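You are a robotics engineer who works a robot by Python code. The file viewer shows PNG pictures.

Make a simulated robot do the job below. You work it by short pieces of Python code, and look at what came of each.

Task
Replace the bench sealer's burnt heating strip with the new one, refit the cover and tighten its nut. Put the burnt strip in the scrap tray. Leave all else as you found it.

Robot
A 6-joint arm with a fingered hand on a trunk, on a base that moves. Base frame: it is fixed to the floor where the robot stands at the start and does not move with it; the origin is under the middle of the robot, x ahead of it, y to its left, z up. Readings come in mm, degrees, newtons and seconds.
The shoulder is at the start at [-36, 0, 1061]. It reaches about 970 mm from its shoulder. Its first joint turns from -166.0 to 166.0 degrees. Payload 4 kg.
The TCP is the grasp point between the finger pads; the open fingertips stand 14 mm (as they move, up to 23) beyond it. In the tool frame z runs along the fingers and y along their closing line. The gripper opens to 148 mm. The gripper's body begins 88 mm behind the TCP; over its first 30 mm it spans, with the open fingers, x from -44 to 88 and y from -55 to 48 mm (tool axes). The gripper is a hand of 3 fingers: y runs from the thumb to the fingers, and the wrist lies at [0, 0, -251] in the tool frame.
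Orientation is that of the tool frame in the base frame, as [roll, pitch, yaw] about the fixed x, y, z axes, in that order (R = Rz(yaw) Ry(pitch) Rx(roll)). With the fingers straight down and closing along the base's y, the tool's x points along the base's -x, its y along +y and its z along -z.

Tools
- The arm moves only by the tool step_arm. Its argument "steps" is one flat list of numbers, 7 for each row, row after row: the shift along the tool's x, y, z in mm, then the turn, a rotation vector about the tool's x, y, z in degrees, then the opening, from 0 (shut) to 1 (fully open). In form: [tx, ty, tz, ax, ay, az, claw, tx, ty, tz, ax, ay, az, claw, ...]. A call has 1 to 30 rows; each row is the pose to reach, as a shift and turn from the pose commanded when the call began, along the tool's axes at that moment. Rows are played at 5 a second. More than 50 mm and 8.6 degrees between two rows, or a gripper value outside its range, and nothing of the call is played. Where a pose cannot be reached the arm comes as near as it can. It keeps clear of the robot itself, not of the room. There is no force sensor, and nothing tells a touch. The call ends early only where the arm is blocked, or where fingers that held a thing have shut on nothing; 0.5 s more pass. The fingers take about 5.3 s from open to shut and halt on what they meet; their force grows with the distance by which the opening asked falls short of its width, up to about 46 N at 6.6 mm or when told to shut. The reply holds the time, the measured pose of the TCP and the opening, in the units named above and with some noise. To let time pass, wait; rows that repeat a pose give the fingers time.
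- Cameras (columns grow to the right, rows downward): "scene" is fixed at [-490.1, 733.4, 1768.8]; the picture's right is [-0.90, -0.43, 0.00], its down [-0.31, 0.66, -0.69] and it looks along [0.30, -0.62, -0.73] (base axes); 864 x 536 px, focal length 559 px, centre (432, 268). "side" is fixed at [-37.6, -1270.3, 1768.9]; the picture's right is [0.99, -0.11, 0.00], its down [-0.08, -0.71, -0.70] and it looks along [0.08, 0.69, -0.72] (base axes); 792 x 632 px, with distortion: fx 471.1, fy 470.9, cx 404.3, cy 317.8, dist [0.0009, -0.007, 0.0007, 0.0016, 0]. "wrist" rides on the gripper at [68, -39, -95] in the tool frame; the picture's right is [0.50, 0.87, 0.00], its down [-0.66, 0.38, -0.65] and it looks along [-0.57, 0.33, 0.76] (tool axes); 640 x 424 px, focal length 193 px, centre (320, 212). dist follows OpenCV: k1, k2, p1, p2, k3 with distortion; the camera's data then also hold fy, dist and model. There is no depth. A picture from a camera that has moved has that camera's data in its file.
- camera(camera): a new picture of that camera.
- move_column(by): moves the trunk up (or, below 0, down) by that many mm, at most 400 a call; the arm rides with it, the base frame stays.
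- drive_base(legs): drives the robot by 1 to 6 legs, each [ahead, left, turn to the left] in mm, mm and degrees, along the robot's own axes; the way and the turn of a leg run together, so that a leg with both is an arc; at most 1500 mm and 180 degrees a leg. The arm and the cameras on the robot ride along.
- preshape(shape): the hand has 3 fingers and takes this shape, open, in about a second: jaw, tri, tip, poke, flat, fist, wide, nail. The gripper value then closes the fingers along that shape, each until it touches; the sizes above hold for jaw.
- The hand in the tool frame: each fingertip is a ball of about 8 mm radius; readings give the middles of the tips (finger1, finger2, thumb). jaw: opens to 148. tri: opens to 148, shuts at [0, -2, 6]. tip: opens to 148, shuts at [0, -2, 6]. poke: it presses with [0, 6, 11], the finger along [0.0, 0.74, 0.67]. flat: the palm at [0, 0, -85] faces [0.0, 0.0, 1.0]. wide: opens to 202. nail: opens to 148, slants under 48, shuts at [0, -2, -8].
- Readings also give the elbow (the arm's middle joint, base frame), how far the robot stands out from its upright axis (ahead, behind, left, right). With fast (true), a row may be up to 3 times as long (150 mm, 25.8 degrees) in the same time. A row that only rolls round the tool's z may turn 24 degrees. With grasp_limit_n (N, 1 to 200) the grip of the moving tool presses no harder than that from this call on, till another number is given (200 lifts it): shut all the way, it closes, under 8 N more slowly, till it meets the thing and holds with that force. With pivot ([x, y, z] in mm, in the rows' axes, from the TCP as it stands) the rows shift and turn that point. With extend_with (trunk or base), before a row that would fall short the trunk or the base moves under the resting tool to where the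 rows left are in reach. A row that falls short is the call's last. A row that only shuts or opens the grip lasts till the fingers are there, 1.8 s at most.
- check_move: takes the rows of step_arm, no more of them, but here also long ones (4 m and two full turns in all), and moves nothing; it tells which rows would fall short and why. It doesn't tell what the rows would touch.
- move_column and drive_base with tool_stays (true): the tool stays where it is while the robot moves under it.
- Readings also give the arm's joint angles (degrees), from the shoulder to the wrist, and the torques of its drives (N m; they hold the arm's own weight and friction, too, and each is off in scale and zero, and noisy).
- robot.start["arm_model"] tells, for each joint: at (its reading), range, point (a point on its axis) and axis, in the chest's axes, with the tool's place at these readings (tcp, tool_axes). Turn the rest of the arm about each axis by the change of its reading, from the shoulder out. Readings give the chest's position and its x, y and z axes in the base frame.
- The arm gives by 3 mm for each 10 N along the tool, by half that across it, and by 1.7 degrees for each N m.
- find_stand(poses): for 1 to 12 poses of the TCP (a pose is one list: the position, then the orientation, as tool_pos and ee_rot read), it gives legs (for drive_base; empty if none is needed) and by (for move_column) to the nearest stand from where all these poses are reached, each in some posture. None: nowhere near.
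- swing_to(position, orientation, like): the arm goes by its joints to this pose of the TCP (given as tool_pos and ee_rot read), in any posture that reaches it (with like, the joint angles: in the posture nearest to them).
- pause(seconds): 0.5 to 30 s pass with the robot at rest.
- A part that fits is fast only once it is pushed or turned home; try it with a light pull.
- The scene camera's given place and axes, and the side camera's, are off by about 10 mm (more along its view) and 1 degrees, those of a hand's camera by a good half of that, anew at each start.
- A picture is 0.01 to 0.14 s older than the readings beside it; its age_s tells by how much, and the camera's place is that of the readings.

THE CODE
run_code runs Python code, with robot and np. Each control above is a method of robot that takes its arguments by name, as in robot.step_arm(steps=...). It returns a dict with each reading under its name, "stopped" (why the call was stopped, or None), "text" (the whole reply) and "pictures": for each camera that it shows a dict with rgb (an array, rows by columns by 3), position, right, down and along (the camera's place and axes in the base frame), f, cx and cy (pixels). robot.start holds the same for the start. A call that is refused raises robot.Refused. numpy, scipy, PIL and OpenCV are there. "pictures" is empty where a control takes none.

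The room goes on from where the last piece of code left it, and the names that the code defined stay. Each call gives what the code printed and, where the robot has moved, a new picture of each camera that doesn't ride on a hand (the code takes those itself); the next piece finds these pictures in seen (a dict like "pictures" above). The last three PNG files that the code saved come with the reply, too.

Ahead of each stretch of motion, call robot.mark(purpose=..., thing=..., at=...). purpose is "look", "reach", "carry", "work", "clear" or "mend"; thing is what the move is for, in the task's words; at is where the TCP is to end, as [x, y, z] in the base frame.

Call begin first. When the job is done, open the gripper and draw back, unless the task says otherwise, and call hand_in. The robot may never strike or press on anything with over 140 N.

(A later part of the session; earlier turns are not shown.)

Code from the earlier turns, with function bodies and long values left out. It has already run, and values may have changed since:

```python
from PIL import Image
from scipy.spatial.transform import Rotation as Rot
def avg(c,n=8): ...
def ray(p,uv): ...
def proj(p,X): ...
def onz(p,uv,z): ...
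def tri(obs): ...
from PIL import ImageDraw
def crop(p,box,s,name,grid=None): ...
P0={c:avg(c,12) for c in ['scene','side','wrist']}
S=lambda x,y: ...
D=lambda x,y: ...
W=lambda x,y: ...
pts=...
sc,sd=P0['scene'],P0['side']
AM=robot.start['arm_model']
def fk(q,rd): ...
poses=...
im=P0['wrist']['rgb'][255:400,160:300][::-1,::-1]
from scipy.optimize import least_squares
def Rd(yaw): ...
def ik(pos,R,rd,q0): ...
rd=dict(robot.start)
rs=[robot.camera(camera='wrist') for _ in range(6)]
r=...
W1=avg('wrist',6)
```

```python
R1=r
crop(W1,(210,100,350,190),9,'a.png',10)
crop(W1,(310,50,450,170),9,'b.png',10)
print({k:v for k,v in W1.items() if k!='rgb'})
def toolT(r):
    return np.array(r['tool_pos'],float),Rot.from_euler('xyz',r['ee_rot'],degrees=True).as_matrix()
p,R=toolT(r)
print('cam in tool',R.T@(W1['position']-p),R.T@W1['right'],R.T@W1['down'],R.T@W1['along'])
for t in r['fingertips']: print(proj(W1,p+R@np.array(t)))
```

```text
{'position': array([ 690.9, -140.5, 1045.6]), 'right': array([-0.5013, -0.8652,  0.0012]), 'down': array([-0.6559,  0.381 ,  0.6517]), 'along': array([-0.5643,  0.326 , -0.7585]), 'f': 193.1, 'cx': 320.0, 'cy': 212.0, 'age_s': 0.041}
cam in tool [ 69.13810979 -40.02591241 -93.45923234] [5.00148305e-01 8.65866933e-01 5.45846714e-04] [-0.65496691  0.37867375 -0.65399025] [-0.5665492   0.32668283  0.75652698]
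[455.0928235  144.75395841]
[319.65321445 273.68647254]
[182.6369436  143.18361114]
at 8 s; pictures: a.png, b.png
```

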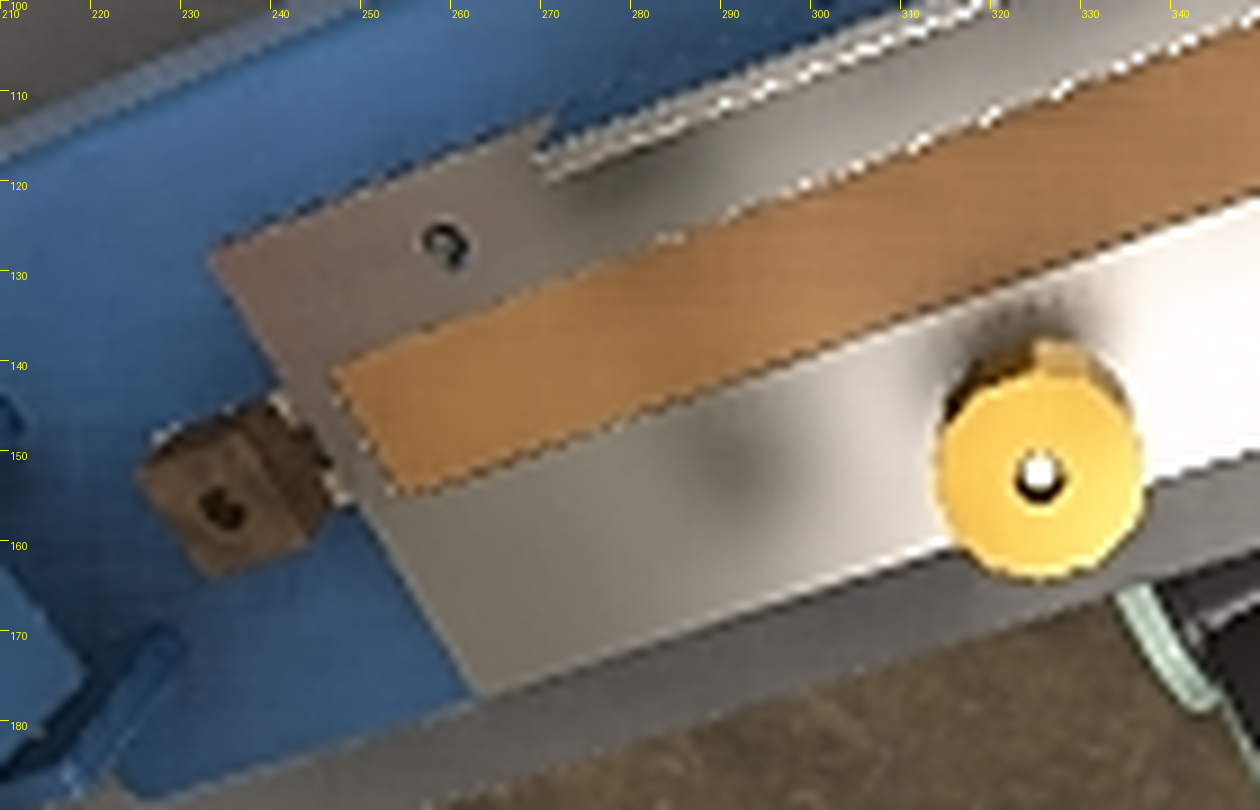

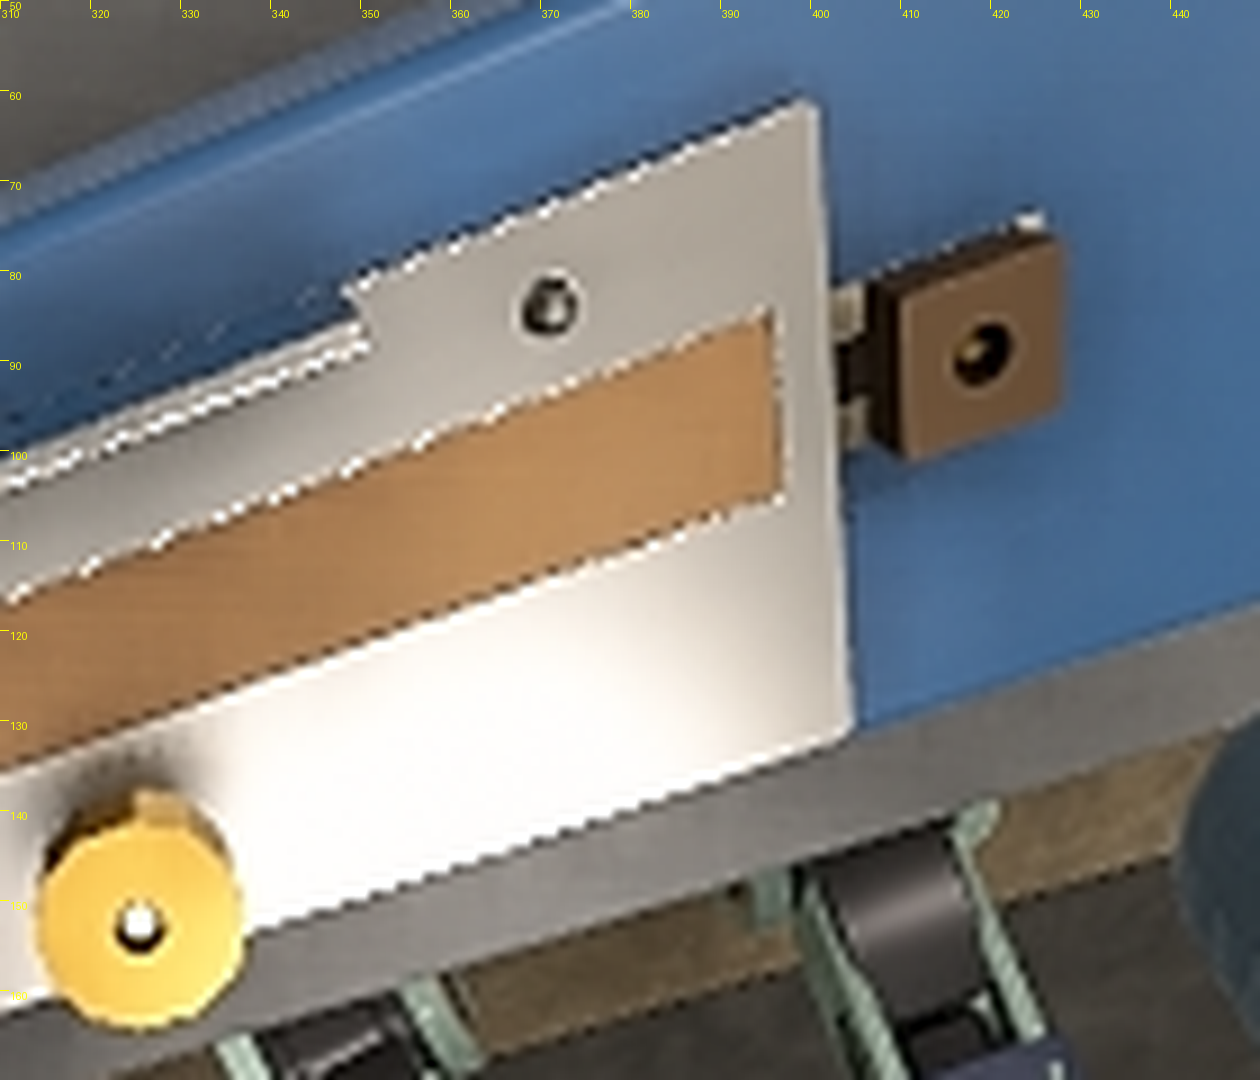

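```python
crop(W1,(100,105,200,205),9,'a.png',10)
crop(W1,(425,105,525,205),9,'b.png',10)
crop(W1,(285,255,345,325),12,'c.png',10)
```

```text
at 8 s; pictures: a.png, b.png, c.png
```

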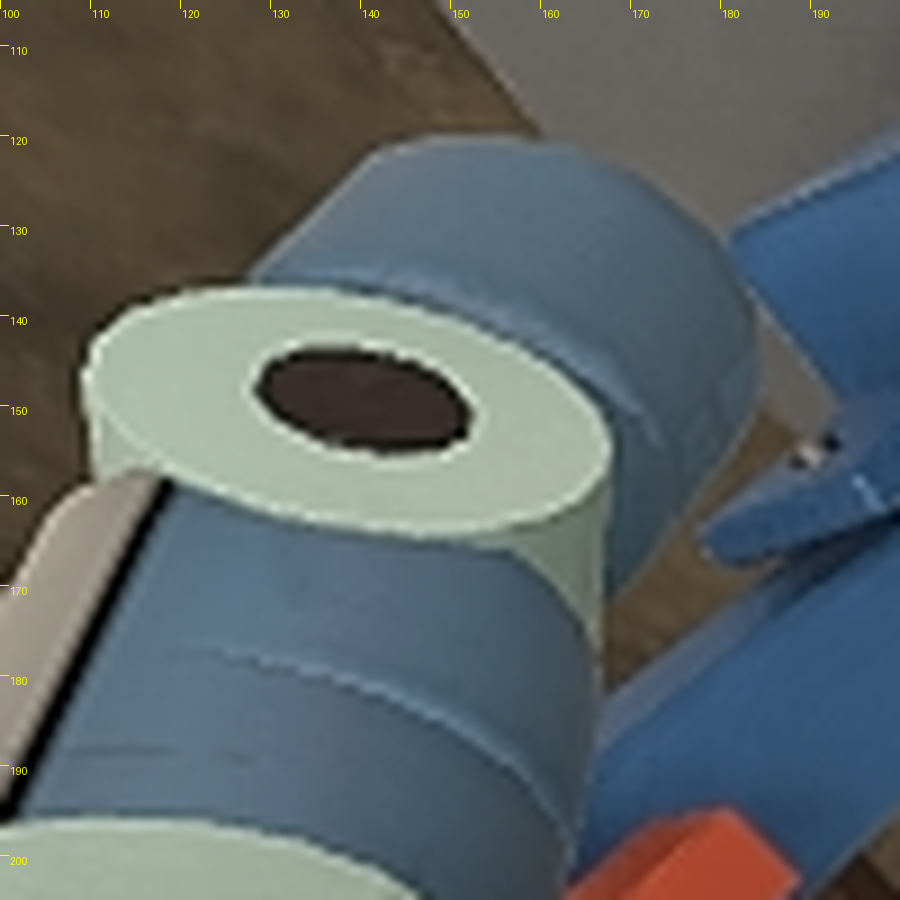

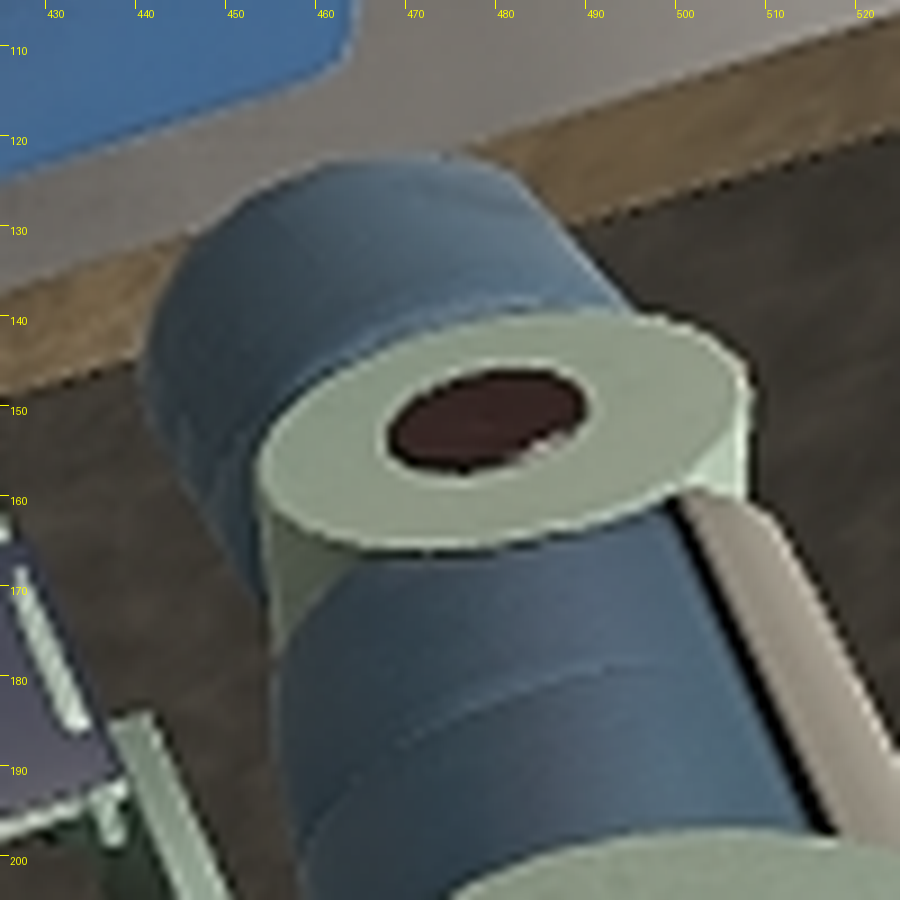

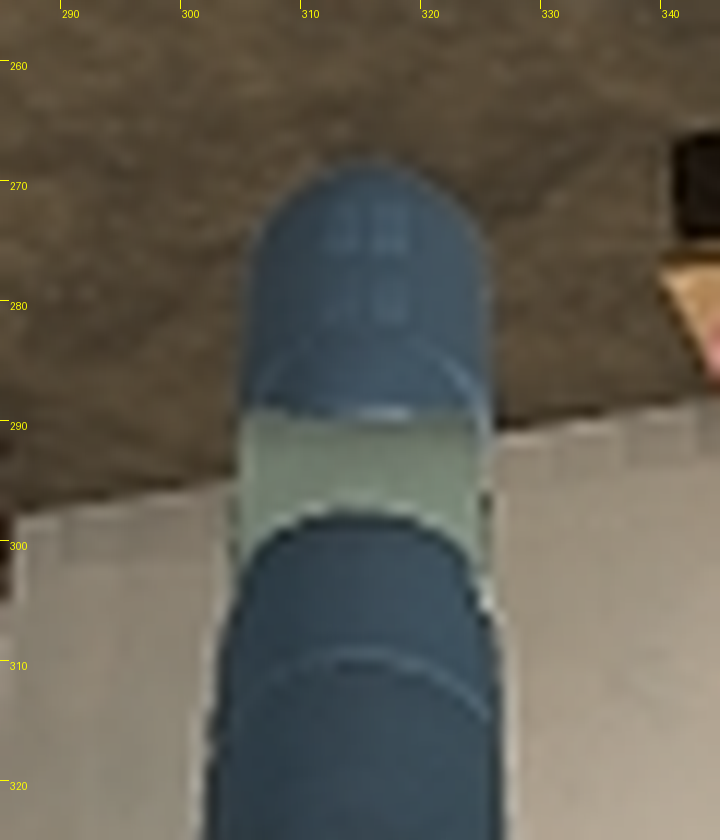

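```python
CAMp=np.array([67.8,-39.15,-95.0])
CAMR=np.array([[0.5,0.8660,0],[-0.6552,0.3783,-0.6540],[-0.5664,0.3270,0.7565]]).T  # columns right, down, along in tool
CAMR=Rot.from_matrix(CAMR).as_matrix()
F=193.1
views={}  # name -> dict(p,R,sp,sr)
def addview(name,pic,rd,cmd=None,sp=0.6,sr=0.12):
    p,R=toolT(rd)
    Rc=np.array([pic['right'],pic['down'],pic['along']]).T
    R2=Rot.from_matrix(Rc@CAMR.T).as_matrix(); p2=pic['position']-R2@CAMp
    Rm=Rot.from_matrix([R,R2]).mean().as_matrix()
    views[name]=dict(p=(p+p2)/2,R=Rm,sp=sp,sr=sr,pic=pic,rd=rd,cmd=cmd)
    print(name,p,p2.round(1),Rot.from_matrix(R2).as_euler('xyz',degrees=True).round(2),rd['ee_rot'])
addview('w0',P0['wrist'],robot.start,sp=1.5)
addview('w1',W1,R1)
obs=[] # (view,point,uv,sigma)
for k,o in pts.items():
    for p_,uv in o:
        n='scene' if p_ is P0['scene'] else 'side' if p_ is P0['side'] else 'w0'
        if k.startswith('tab_'): continue
        obs.append((n,k,np.array(uv),0.6 if not k.startswith('tray') else 1.0))
A=lambda x,y:np.array((210+x/9,100+y/9)); B=lambda x,y:np.array((310+x/9,50+y/9))
for k,uv in {'oldB':A(223,509),'oldA':B(983,354),'nut':A(1039,477),'hole_+y':A(445,246),'hole_-y':B(550,306),'cov_near_+y':A(477,697),'cov_near_-y':B(851,731),'cov_far_+y':A(208,258),'cov_far_-y':B(817,101),'bodyTop_near_-y':np.array((464,112.5)),'bodyTop_far_-y':np.array((476.5,5.5))}.items():
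    obs.append(('w1',k,uv,0.5 if not k.startswith('body') else 1.5))
obs.append(('scene','cov_far_-y',np.array(S(757,432)[1]),.6));obs.append(('scene','cov_far_+y',np.array(S(290,713)[1]),.6))
obs.append(('side','cov_far_-y',np.array(D(408,473)[1]),.6));obs.append(('side','cov_far_+y',np.array(D(333,208)[1]),.6))
# pairs symmetric about the camera's plane (thumb/finger1), and points in that plane
sym=[((140.4,149.4),(479.0,151.7)),((112.5,218.5),(504.7,219.3))]
mid=[(315.6,274.0),(315.0,310.0)]
EX=[]  # extra residual functions f(P,cam)
def campose(x):
    return CAMp+CAMR@x[:3], CAMR@Rot.from_rotvec(np.radians(x[3:6])).as_matrix()
PT={}
def BA(verbose=True):
    global CAL,VP,PT,COV
    from collections import Counter
    cnt=Counter(o[1] for o in obs); names=[k for k in cnt if cnt[k]>=2]
    vn=list(views); ob=[o for o in obs if o[1] in names]
    def cams(x):
        cp,cR=campose(x[:6]); C={}
        for i,n in enumerate(['scene','side']):
            p=P0[n];R0=np.array([p['right'],p['down'],p['along']]).T;y=x[6+6*i:12+6*i]
            R_=R0@Rot.from_rotvec(np.radians(y[3:])).as_matrix();q=dict(p);q.update(position=p['position']+R0@y[:3],right=R_[:,0],down=R_[:,1],along=R_[:,2]);C[n]=q
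        for i,n in enumerate(vn):
            y=x[18+6*i:24+6*i];v=views[n];Rt=Rot.from_rotvec(np.radians(y[3:])).as_matrix()@v['R'];R_=Rt@cR
            C[n]=dict(position=v['p']+y[:3]+Rt@cp,right=R_[:,0],down=R_[:,1],along=R_[:,2],f=F,cx=320.,cy=212.,rgb=v['pic']['rgb'],tp=v['p']+y[:3],tR=Rt)
        return C,cp,cR
    n0=18+6*len(vn);x0=np.zeros(n0+3*len(names));C,_,_=cams(x0)
    for i,k in enumerate(names): x0[n0+3*i:n0+3*i+3]=PT[k] if k in PT else tri([(C[o[0]],o[2]) for o in ob if o[1]==k])[0]
    def f(x):
        C,cp,cR=cams(x);Pn={k:x[n0+3*i:n0+3*i+3] for i,k in enumerate(names)}
        res=[x[:6]/[4,4,7,.5,.5,.5],x[6:12]/[10,10,20,1,1,1],x[12:18]/[10,10,20,1,1,1]]
        for i,n in enumerate(vn): v=views[n];res.append(x[18+6*i:24+6*i]/([v['sp']]*3+[v['sr']]*3))
        for n,k,uv,s in ob: res.append((proj(C[n],Pn[k])-uv)/s)
        tc=dict(position=cp,right=cR[:,0],down=cR[:,1],along=cR[:,2],f=F,cx=320.,cy=212.)
        nrm=np.array([.5,.8660254,0])
        for a,b in sym:
            o,d=ray(tc,a);X=o+d*(9.5-o[0])/d[0];Y=X-2*nrm*(X@nrm);res.append((proj(tc,Y)-b)/1.5)
        for a in mid:
            o,d=ray(tc,a);e=np.array([-.8660254,.5,0]);X=o+d*(73-o@e)/(d@e);res.append([X@nrm/0.3])
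        for g in EX: res.append(np.atleast_1d(g(Pn,tc)))
        return np.concatenate(res)
    s=least_squares(f,x0,loss='soft_l1',f_scale=2.0);x=s.x
    COV=np.sqrt(np.diag(np.linalg.pinv(s.jac.T@s.jac)))
    VP,cp,cR=cams(x);CAL=(cp,cR);PT.update({k:x[n0+3*i:n0+3*i+3].copy() for i,k in enumerate(names)})
    print('cost',round(2*s.cost,1),'n',len(s.fun)-len(x),'cam',x[:6].round(2),'+-',COV[:6].round(2))
    if verbose:
        print(x[6:18].round(1))
        for i,n in enumerate(vn): print(n,x[18+6*i:24+6*i].round(2))
        for i,k in enumerate(names): print(k,PT[k].round(1),'+-',COV[n0+3*i:n0+3*i+3].round(1),'maxres',max(np.abs(proj(VP[o[0]],PT[k])-o[2]).max() for o in ob if o[1]==k).round(1))
EX.append(lambda P,tc:np.array([P['oldA'][2]-P['oldB'][2]]+[P[k][2]-P['cov_far_-y'][2] for k in ['cov_far_+y','cov_near_+y','cov_near_-y','hole_+y','hole_-y']])/0.4)
BA()
```

```text
w0 [ 302.1 -295.9 1022.3] [ 302.8 -295.8 1023.2] [180.    -0.   179.99] [180.0, 0.0, -180.0]
w1 [ 621.9 -100.8  951.9] [ 623.4 -101.5  950.4] [-179.97   -0.19  -60.09] [180.0, -0.2, -60.1]
cost 31.5 n 85 cam [ 2.46 -1.1   0.88 -0.62  0.46 -0.09] +- [0.54 3.38 4.56 0.26 0.21 0.13]
[ 1.5 -2.5 -9.4  0.4  0.1  0.6  7.7 -4.5  3.7  0.7 -0.4 -0.3]
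w0 [-0.12  0.14  0.84  0.01 -0.04  0.02]
w1 [-0.   -0.03 -0.15 -0.01 -0.   -0.03]
newA [ 705.6 -365.3  783.4] +- [2.9 2.8 5.8] maxres 0.1
newB [ 735.4 -167.9  783.8] +- [4.2 3.1 6.5] maxres 0.0
oldA [ 614.7 -207.2  836.4] +- [1.7 1.6 5.3] maxres 0.3
oldB [651.7 -10.5 836.5] +- [1.9 1.3 5.3] maxres 0.5
nut [ 606.9 -103.7  844.2] +- [1.7 1.1 5.3] maxres 0.9
bodyTop_near_-y [ 566.3 -246.5  825.2] +- [1.8 1.8 5.3] maxres 0.8
bodyTop_far_-y [ 645.7 -261.9  824. ] +- [1.9 2.  5.4] maxres 0.7
bodyTop_near_+y [620.3  42.6 825.8] +- [2.4 1.8 5.6] maxres 0.2
bodyBot_near_-y [ 567.  -245.6  777.4] +- [2.2 2.  5.5] maxres 0.2
table_near_-y [ 497.1 -389.8  767. ] +- [2.4 2.7 5.9] maxres 0.1
table_near_+y [585.9 100.3 775.7] +- [ 7.2 10.3  9.6] maxres 0.2
tray_near_-y [ 754.7 -393.8  792.9] +- [4.1 3.4 6.3] maxres 0.9
tray_far_-y [ 839.6 -412.2  793. ] +- [4.4 3.6 6.5] maxres 1.0
tray_far_+y [ 899.9 -164.6  793.8] +- [4.7 3.  6.7] maxres 0.9
tray_near_+y [ 816.4 -145.1  790.9] +- [4.1 2.7 6.4] maxres 0.5
cov_near_-y [ 579.9 -187.4  830. ] +- [1.6 1.4 5.3] maxres 0.7
cov_near_+y [612.3 -16.7 830. ] +- [1.8 1.2 5.3] maxres 0.5
hole_-y [ 639.3 -170.8  830.1] +- [1.7 1.4 5.3] maxres 0.3
hole_+y [661.5 -53.7 830.1] +- [2.  1.2 5.3] maxres 0.8
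cov_far_+y [674.5 -28.4 830. ] +- [2.1 1.3 5.3] maxres 0.4
cov_far_-y [ 642.4 -199.3  830. ] +- [1.7 1.6 5.3] maxres 0.2
at 8 s; pictures: none, as the robot has not moved
```

```python
CMD=dict(p=np.array([622.65,-101.15,951.1]),R=Rd(-60.15),c=1.0)
LOG=[]
def rows_for(wps,step=25,ang=8.0,cstep=None):
    rows=[];p0,R0,c0=CMD['p'],CMD['R'],CMD['c'];pa,Ra,ca=p0,R0,c0
    for w in wps:
        pb=np.array(w['p'],float) if 'p' in w else pa
        Rb=w['R'] if 'R' in w else (Rd(w['yaw']) if 'yaw' in w else Ra)
        cb=w['w']/148. if 'w' in w else ca
        rv=Rot.from_matrix(Ra.T@Rb).as_rotvec()
        n=max(w.get('n',1),int(np.ceil(np.linalg.norm(pb-pa)/w.get('step',step))),int(np.ceil(np.degrees(np.linalg.norm(rv))/w.get('ang',ang))))
        for i in range(1,n+1):
            t=i/n;rows.append((pa+(pb-pa)*t,Ra@Rot.from_rotvec(rv*t).as_matrix(),ca+(cb-ca)*t))
        pa,Ra,ca=pb,Rb,cb
    return rows
def flat(rows):
    p0,R0=CMD['p'],CMD['R'];out=[]
    for p,R,c in rows:
        out+=list(R0.T@(p-p0))+list(np.degrees(Rot.from_matrix(R0.T@R).as_rotvec()))+[min(1,max(0,c))]
    return [float(round(v,4)) for v in out]
def show(r):
    print('t',r['clock'],'stopped',r['stopped'],'pos',r['tool_pos'],'cmd',CMD['p'].round(1),'rot',r['ee_rot'],'cmd',Rot.from_matrix(CMD['R']).as_euler('xyz',degrees=True).round(1),'w',r['grip_width'])
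    print('  q',r['joint angles'],'tau',r['joint torques'],'tips',r['fingertips'],'trunk',r['trunk travel left (down, up)'])
def play(rows,**kw):
    global LAST
    for i in range(0,len(rows),30):
        ch=rows[i:i+30]
        r=robot.step_arm(steps=flat(ch),**kw);LAST=r
        CMD.update(p=ch[-1][0],R=ch[-1][1],c=ch[-1][2])
        LOG.append((dict(CMD),{k:v for k,v in r.items() if k!='pictures'}))
        show(r)
        if r['stopped']:
            print(r['text']);raise RuntimeError('stopped')
    return r
def go(*wps,**kw): return play(rows_for(wps),**kw)
def snap(name,add=True):
    pic=avg('wrist',6)
    if add: addview(name,pic,LAST,dict(CMD))
    PICS[name]=(pic,LAST,dict(CMD))
    return pic
PICS={}
robot.mark(purpose='reach',thing='cover nut',at=[607,-104,845])
go(dict(p=[607,-103.7,885],w=50,n=16))
W2=snap('w2')
crop(W2,(0,0,640,424),2,'c.png',20)
```

```text
t 11.5 stopped None pos [608.5, -104.3, 884.0] cmd [ 607.  -103.7  885. ] rot [180.0, -0.2, -60.1] cmd [180.    0.  -60.2] w 47.8
  q [-10.2, 11.1, 0.0, 124.2, -3.4, 34.8, 162.7] tau [-0.5, -14.82, -0.28, -5.57, -0.06, 0.0, 0.1] tips [[24.6, 13.7, 4.3], [-23.7, 14.4, 4.8], [0.1, -27.8, 3.6]] trunk [-213.0, 104.0]
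w2 [ 608.5 -104.3  884. ] [ 608.3 -105.   884.4] [-179.9    -0.22  -60.07] [180.0, -0.2, -60.1]
at 11 s; pictures: scene, side, c.png
```

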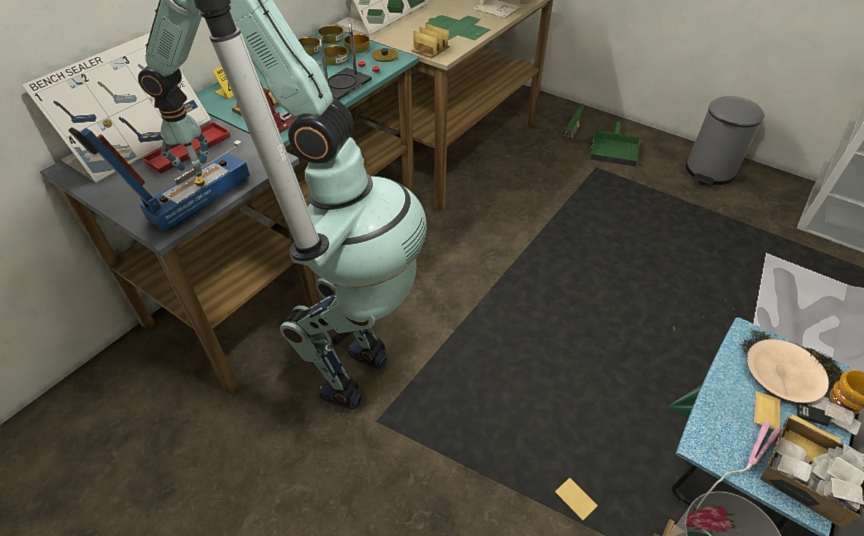

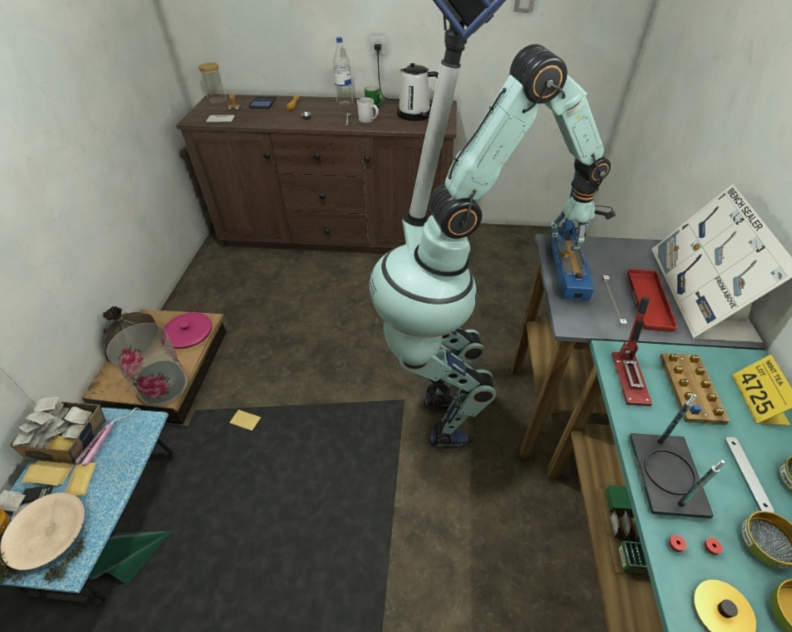

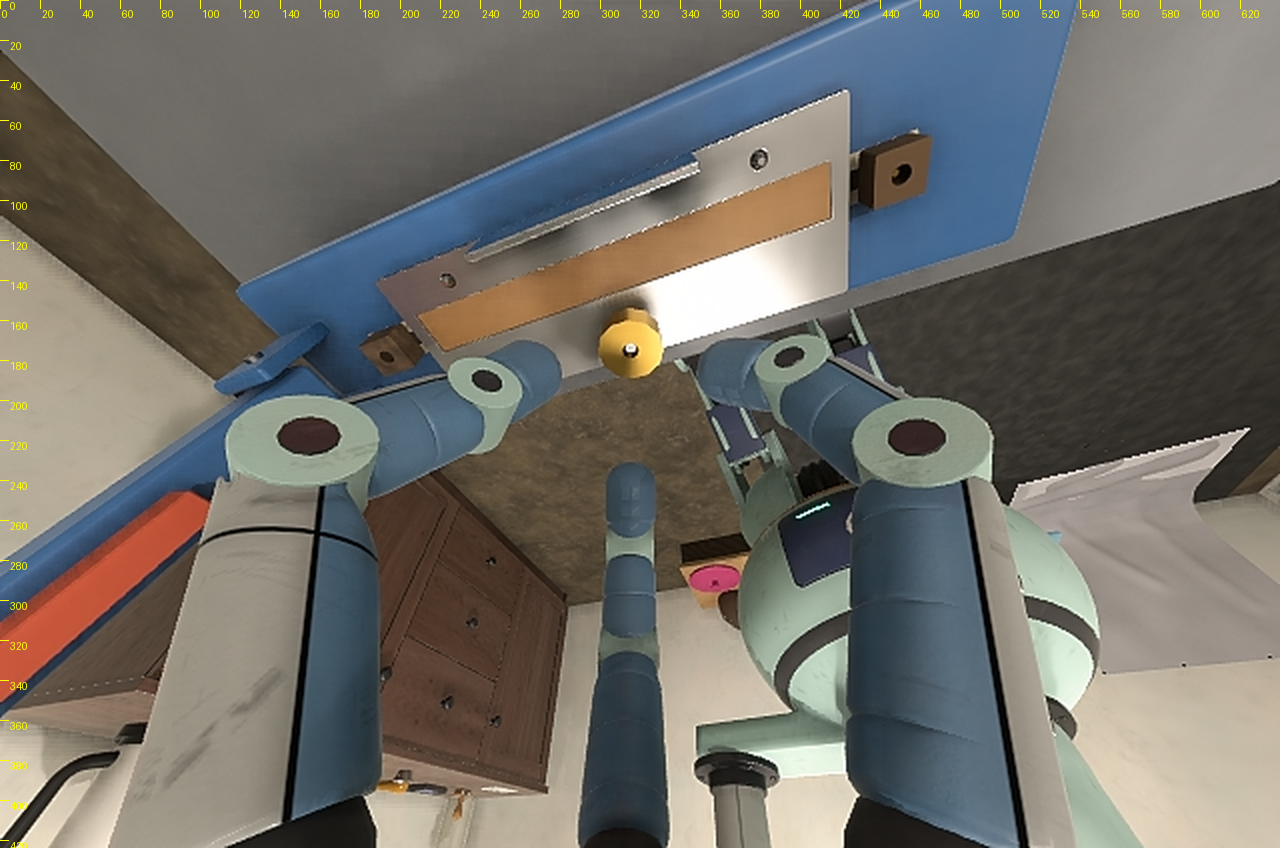

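```python
crop(W2,(170,110,300,200),9,'a.png',10)
crop(W2,(335,35,475,155),9,'b.png',10)
crop(W2,(245,145,385,275),9,'c.png',10)
```

```text
at 11 s; pictures: a.png, b.png, c.png
```

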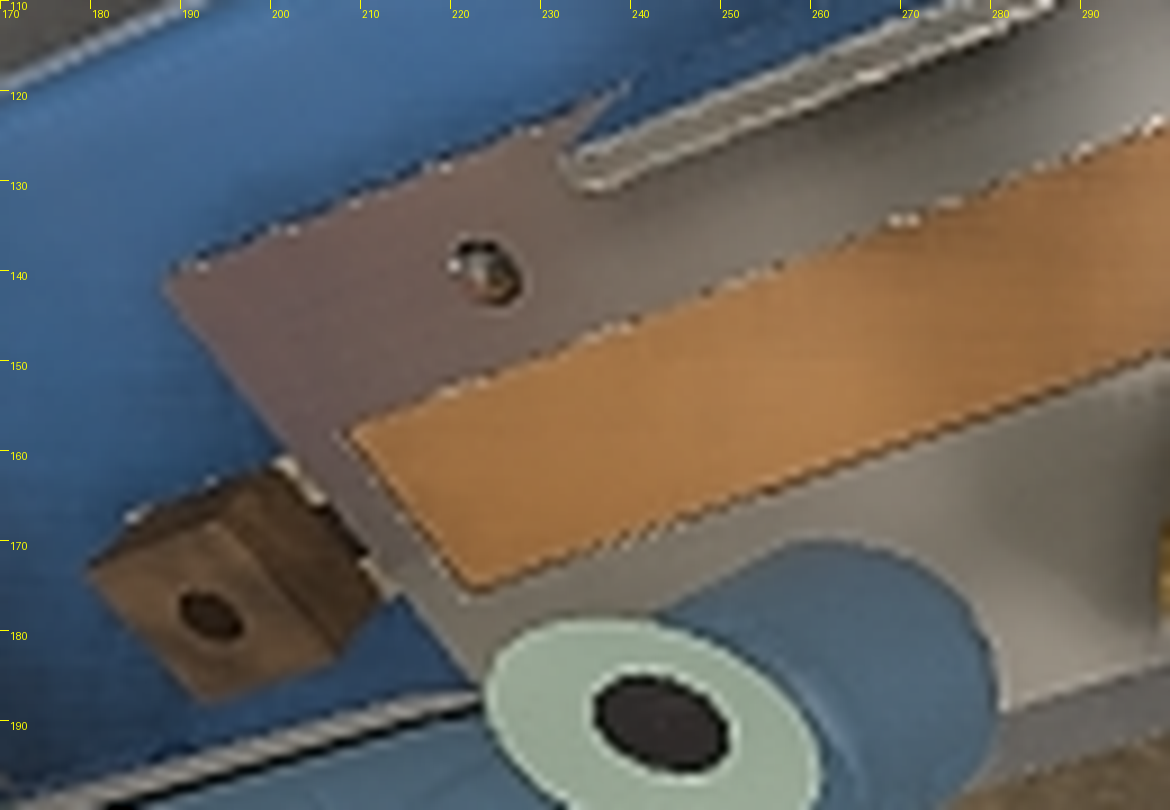

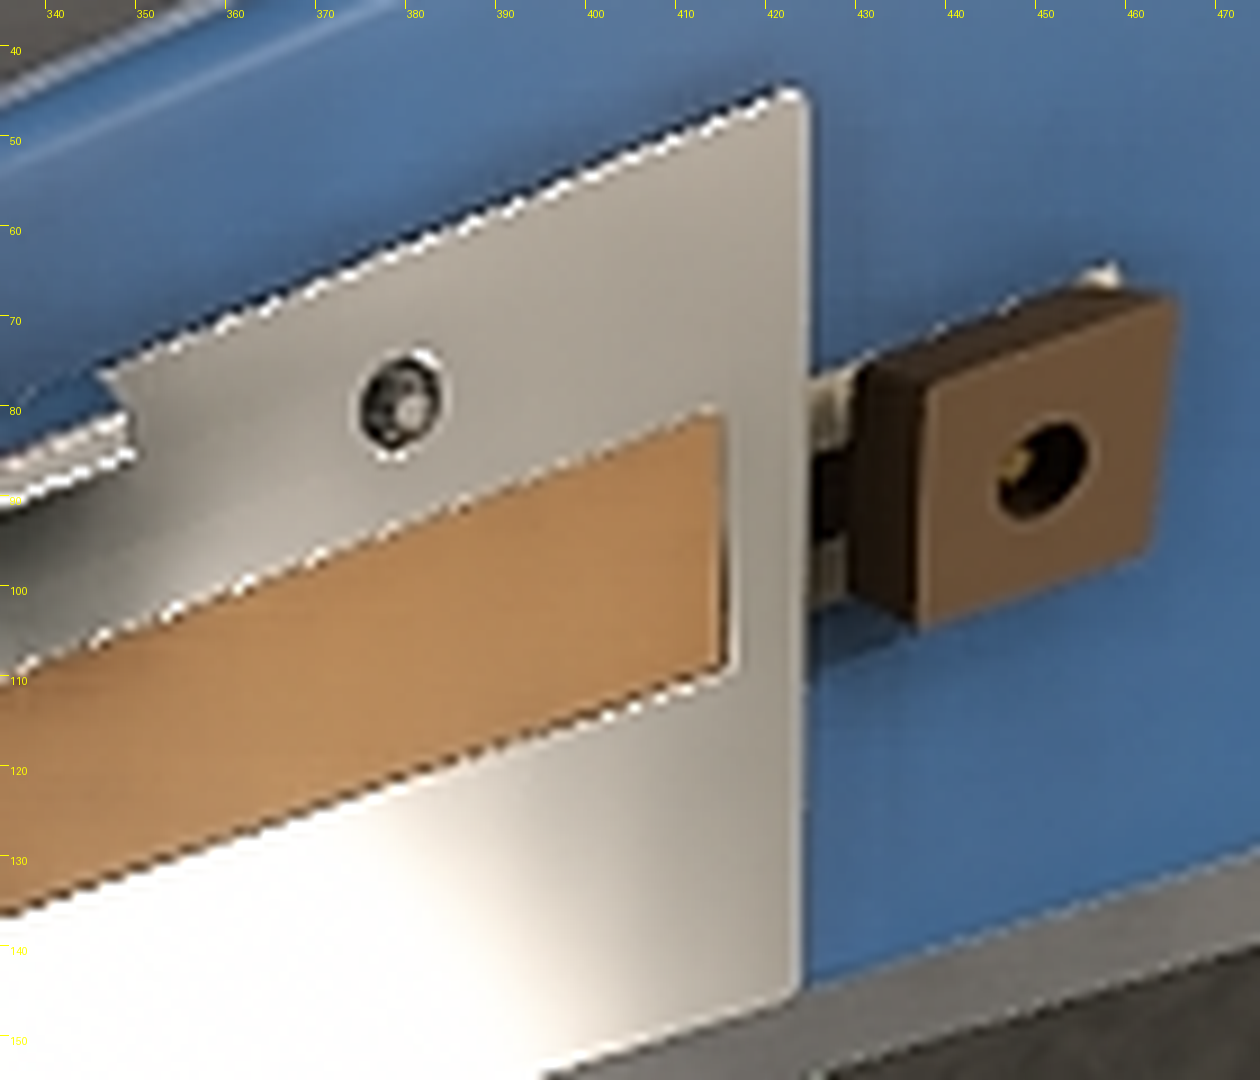

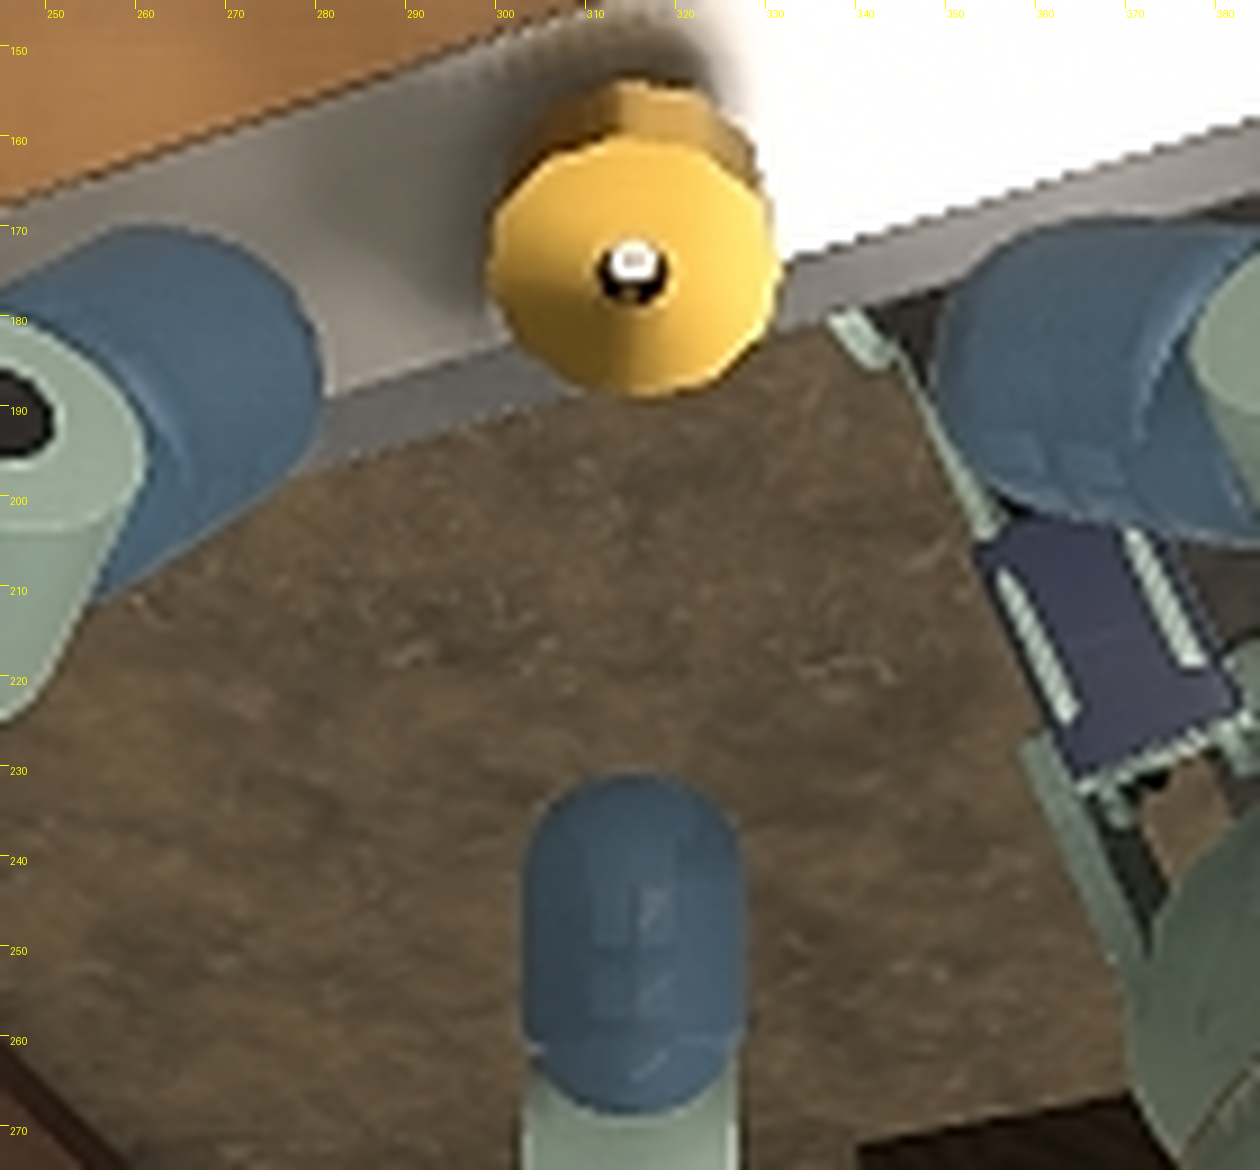

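```python
def CR(x0,y0,s): return lambda x,y:np.array((x0+x/s,y0+y/s))
A=CR(170,110,9);B=CR(335,35,9);C=CR(245,145,9)
def addobs(v,d,s=0.4):
    for k,uv in d.items(): obs.append((v,k,np.array(uv,float),s))
addobs('w2',{'oldB':A(211,616),'oldA':B(1043,471),'nut':C(634,271),'hole_+y':A(486,273),'hole_-y':B(401,403),'cov_near_-y':B(802,992),'cov_far_+y':A(160,281),'cov_far_-y':B(810,84),
 'win_far_+y':A(343,432),'win_near_+y':A(470,597),'win_far_-y':B(727,404),'win_near_-y':B(730,672),
 'A1':B(930,387),'A2':B(1181,298),'A3':B(1152,550),'A4':B(920,632),'B1':A(82,573),'B2':A(215,524),'B3':A(340,660),'B4':A(208,706),
 'tabA':B(130,436),'tabB':A(572,175)})
A=CR(210,100,9);B=CR(310,50,9)
addobs('w1',{'win_far_+y':A(328,374),'win_near_+y':A(400,499),'win_far_-y':B(772,308),'win_near_-y':B(783,497),
 'A1':B(902,297),'A2':B(1066,238),'A3':B(1061,406),'A4':B(905,462),'B1':A(135,468),'B2':A(236,431),'B3':A(311,543),'B4':A(210,581),'tabA':B(366,332),'tabB':A(540,168)},0.5)
obs.append(('scene','tabA',np.array(S(617,460)[1]),.8));obs.append(('scene','tabB',np.array(S(405,582)[1]),.8));obs.append(('w0','tabA',np.array(W(708,683)[1]),.8))
sym[:]=[((112.5,218.5),(504.7,219.3)),((154.3,218.3),(458.3,218.5))]
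def tipsat(r,z): return [np.array([.866*r,.5*r,z]),np.array([-.866*r,.5*r,z]),np.array([0,-r,z])]
SIL=[]
t=tipsat(27.9,4.3)
SIL+=[(t[2],C(*q)) for q in [(265,262),(305,310),(323,380)]]+[(t[0],C(*q)) for q in [(985,250),(945,315),(935,385)]]+[(t[1],C(*q)) for q in [(634,772),(570,790),(700,790)]]
t=tipsat(82,5.7);a=CR(100,105,9);b=CR(425,105,9);c=CR(285,255,12)
SIL+=[(t[2],a(*q)) for q in [(660,190),(735,265),(760,350)]]+[(t[0],b(*q)) for q in [(250,195),(175,265),(145,360)]]+[(t[1],c(*q)) for q in [(368,165),(300,190),(435,190)]]
def sild(tc):
    out=[]
    for X,uv in SIL:
        o,d=ray(tc,uv);out.append(np.linalg.norm(np.cross(X-o,d)))
    return np.array(out)
def TC():
    cp,cR=CAL;return dict(position=cp,right=cR[:,0],down=cR[:,1],along=cR[:,2],f=F,cx=320.,cy=212.)
BA(False);print(sild(TC()).round(1),PT['nut'])
EX.append(lambda P,tc:(sild(tc)-8.4)/0.8)
BA();print(sild(TC()).round(1))
```

```text
cost 45.9 n 121 cam [ 3.2  -1.52  0.04 -0.51  0.22 -0.04] +- [0.57 3.38 4.45 0.24 0.2  0.14]
[7.  4.9 4.1 7.9 4.3 3.2 1.6 5.  5.8 6.8 4.2 3.8 6.8 4.3 4.  1.9 5.5 5.1] [ 607.90328593 -104.44841199  843.17090723]
cost 85.1 n 139 cam [ 2.8  -5.27  8.76 -0.29  0.34 -0.06] +- [0.45 0.58 0.86 0.2  0.18 0.12]
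[ 1.6 -0.8 -6.3  0.3  0.2  0.4  7.8 -4.1  8.   0.5 -0.5 -0.1]
w0 [-0.62  0.75  1.45  0.06 -0.05  0.04]
w1 [ 0.16 -0.24 -0.57 -0.02 -0.01 -0.01]
w2 [-0.09  0.1   0.3   0.   -0.   -0.01]
newA [ 705.2 -365.1  773.4] +- [2.4 1.7 2.3] maxres 0.2
newB [ 735.1 -167.8  773.3] +- [3.7 2.8 3.5] maxres 0.0
oldA [ 614.  -207.   826.9] +- [0.8 0.8 1.3] maxres 0.3
oldB [651.5 -10.2 826.9] +- [0.8 1.1 1.3] maxres 0.8
nut [ 606.4 -103.6  834.6] +- [0.9 0.7 1.5] maxres 0.9
bodyTop_near_-y [ 565.8 -246.3  815.8] +- [1.3 1.2 1.6] maxres 0.7
bodyTop_far_-y [ 645.1 -261.8  814.5] +- [1.2 1.2 1.6] maxres 0.7
bodyTop_near_+y [620.1  42.6 815.6] +- [1.8 1.7 2.1] maxres 0.3
bodyBot_near_-y [ 566.3 -245.5  768.1] +- [1.9 1.4 2.2] maxres 0.3
table_near_-y [ 496.4 -389.4  758. ] +- [2.3 1.6 3.1] maxres 0.2
table_near_+y [585.2  99.5 765.9] +- [ 7.  10.3  8.2] maxres 0.1
tray_near_-y [ 754.4 -393.7  782.7] +- [3.7 2.3 3.2] maxres 0.9
tray_far_-y [ 839.5 -412.1  782.4] +- [3.9 2.5 3.4] maxres 1.0
tray_far_+y [ 900.1 -164.4  782.5] +- [3.8 2.6 3.4] maxres 0.9
tray_near_+y [ 816.4 -145.   780.1] +- [3.4 2.4 3.2] maxres 0.5
cov_near_-y [ 579.4 -187.2  820.1] +- [0.9 0.7 1.2] maxres 0.7
cov_near_+y [611.9 -16.5 820.1] +- [1.  1.1 1.3] maxres 0.5
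hole_-y [ 638.7 -170.5  820.2] +- [0.8 0.7 1.3] maxres 0.3
hole_+y [661.  -53.5 820.2] +- [0.8 0.9 1.3] maxres 0.6
cov_far_+y [674.3 -28.4 820.1] +- [0.8 1.  1.3] maxres 0.4
cov_far_-y [ 642.  -199.2  820.2] +- [0.8 0.8 1.2] maxres 0.3
win_far_+y [657.  -30.7 820.1] +- [0.9 2.4 3.4] maxres 0.4
win_near_+y [639.  -26.  818.3] +- [1.1 2.6 3.6] maxres 0.2
win_far_-y [ 626.9 -190.7  820.2] +- [2.1 2.  6.7] maxres 0.0
win_near_-y [ 609.3 -186.8  821.4] +- [2.9 1.9 6.8] maxres 0.3
A1 [ 623.2 -200.8  827.2] +- [1.8 1.8 4.8] maxres 0.1
A2 [ 619.9 -216.3  826.5] +- [1.5 1.8 3.7] maxres 0.1
A3 [ 605.7 -212.5  828.6] +- [1.9 1.8 3.9] maxres 0.1
A4 [ 609.2 -196.7  830.5] +- [2.2 1.8 4.9] maxres 0.2
B1 [660.8  -6.4 829.5] +- [0.9 2.4 2.8] maxres 0.3
B2 [657.9 -19.9 828.3] +- [0.9 2.3 2.9] maxres 0.3
B3 [642.3 -16.6 826.9] +- [1.  2.5 3.1] maxres 0.1
B4 [645.3  -2.  827.9] +- [1.  2.6 2.9] maxres 0.0
tabA [ 649.7 -152.   838.3] +- [0.8 0.7 2. ] maxres 0.2
tabB [664.2 -75.1 837.5] +- [0.8 1.1 2.1] maxres 0.4
[ 9.8  8.1  6.1 10.4  7.5  4.9  6.7  7.   7.7  9.2  8.9  8.5  9.1  8.9
  8.5  8.7  8.6  8.5]
at 11 s; pictures: none, as the robot has not moved
```

```python
tc=TC()
for i,(j,sl) in enumerate([(2,slice(0,3)),(0,slice(3,6)),(1,slice(6,9))]):
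    def f(x):
        X=tipsat(*x)[j];return [np.linalg.norm(np.cross(X-ray(tc,uv)[0],ray(tc,uv)[1]))-8.6 for _,uv in SIL[sl]]+[(x[1]-5)*0.05]
    s=least_squares(f,[31,5]);print(j,s.x.round(1),s.fun.round(2))
P2={c:avg(c,10) for c in ['scene','side']}
def overlay(pic,cam,box,s,name,X,rad=None):
    im=Image.fromarray(pic['rgb']).crop(box);im=im.resize((int(im.width*s),int(im.height*s)),Image.LANCZOS);d=ImageDraw.Draw(im)
    for x in X:
        u,v=(proj(cam,x)-box[:2])*s
        r_=3 if rad is None else rad*cam['f']/((x-cam['position'])@cam['along'])*s
        d.ellipse([u-r_,v-r_,u+r_,v+r_],outline='red')
    im.save(name)
v=VP['w2'];tips=[v['tp']+v['tR']@t for t in tipsat(28,4.3)]+[v['tp']+v['tR']@np.array([0,0,-251]),v['position']]
overlay(P2['scene'],VP['scene'],(130,70,240,200),9,'a.png',tips,8)
overlay(P2['side'],VP['side'],(535,150,635,280),9,'b.png',tips,8)
v=VP['w0'];tips=[v['tp']+v['tR']@t for t in tipsat(82,5.7)]+[v['tp']+v['tR']@np.array([0,0,-251]),v['position']]
overlay(P0['side'],VP['side'],(445,135,545,285),8,'c.png',tips,8)
```

```text
2 [31.6  6.5] [ 0.03 -0.04  0.02  0.07]
0 [32.8  7.4] [ 0.12 -0.18  0.1   0.12]
1 [31.7  5.6] [-0.18 -0.13  0.38  0.03]
at 11 s; pictures: a.png, b.png, c.png
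```

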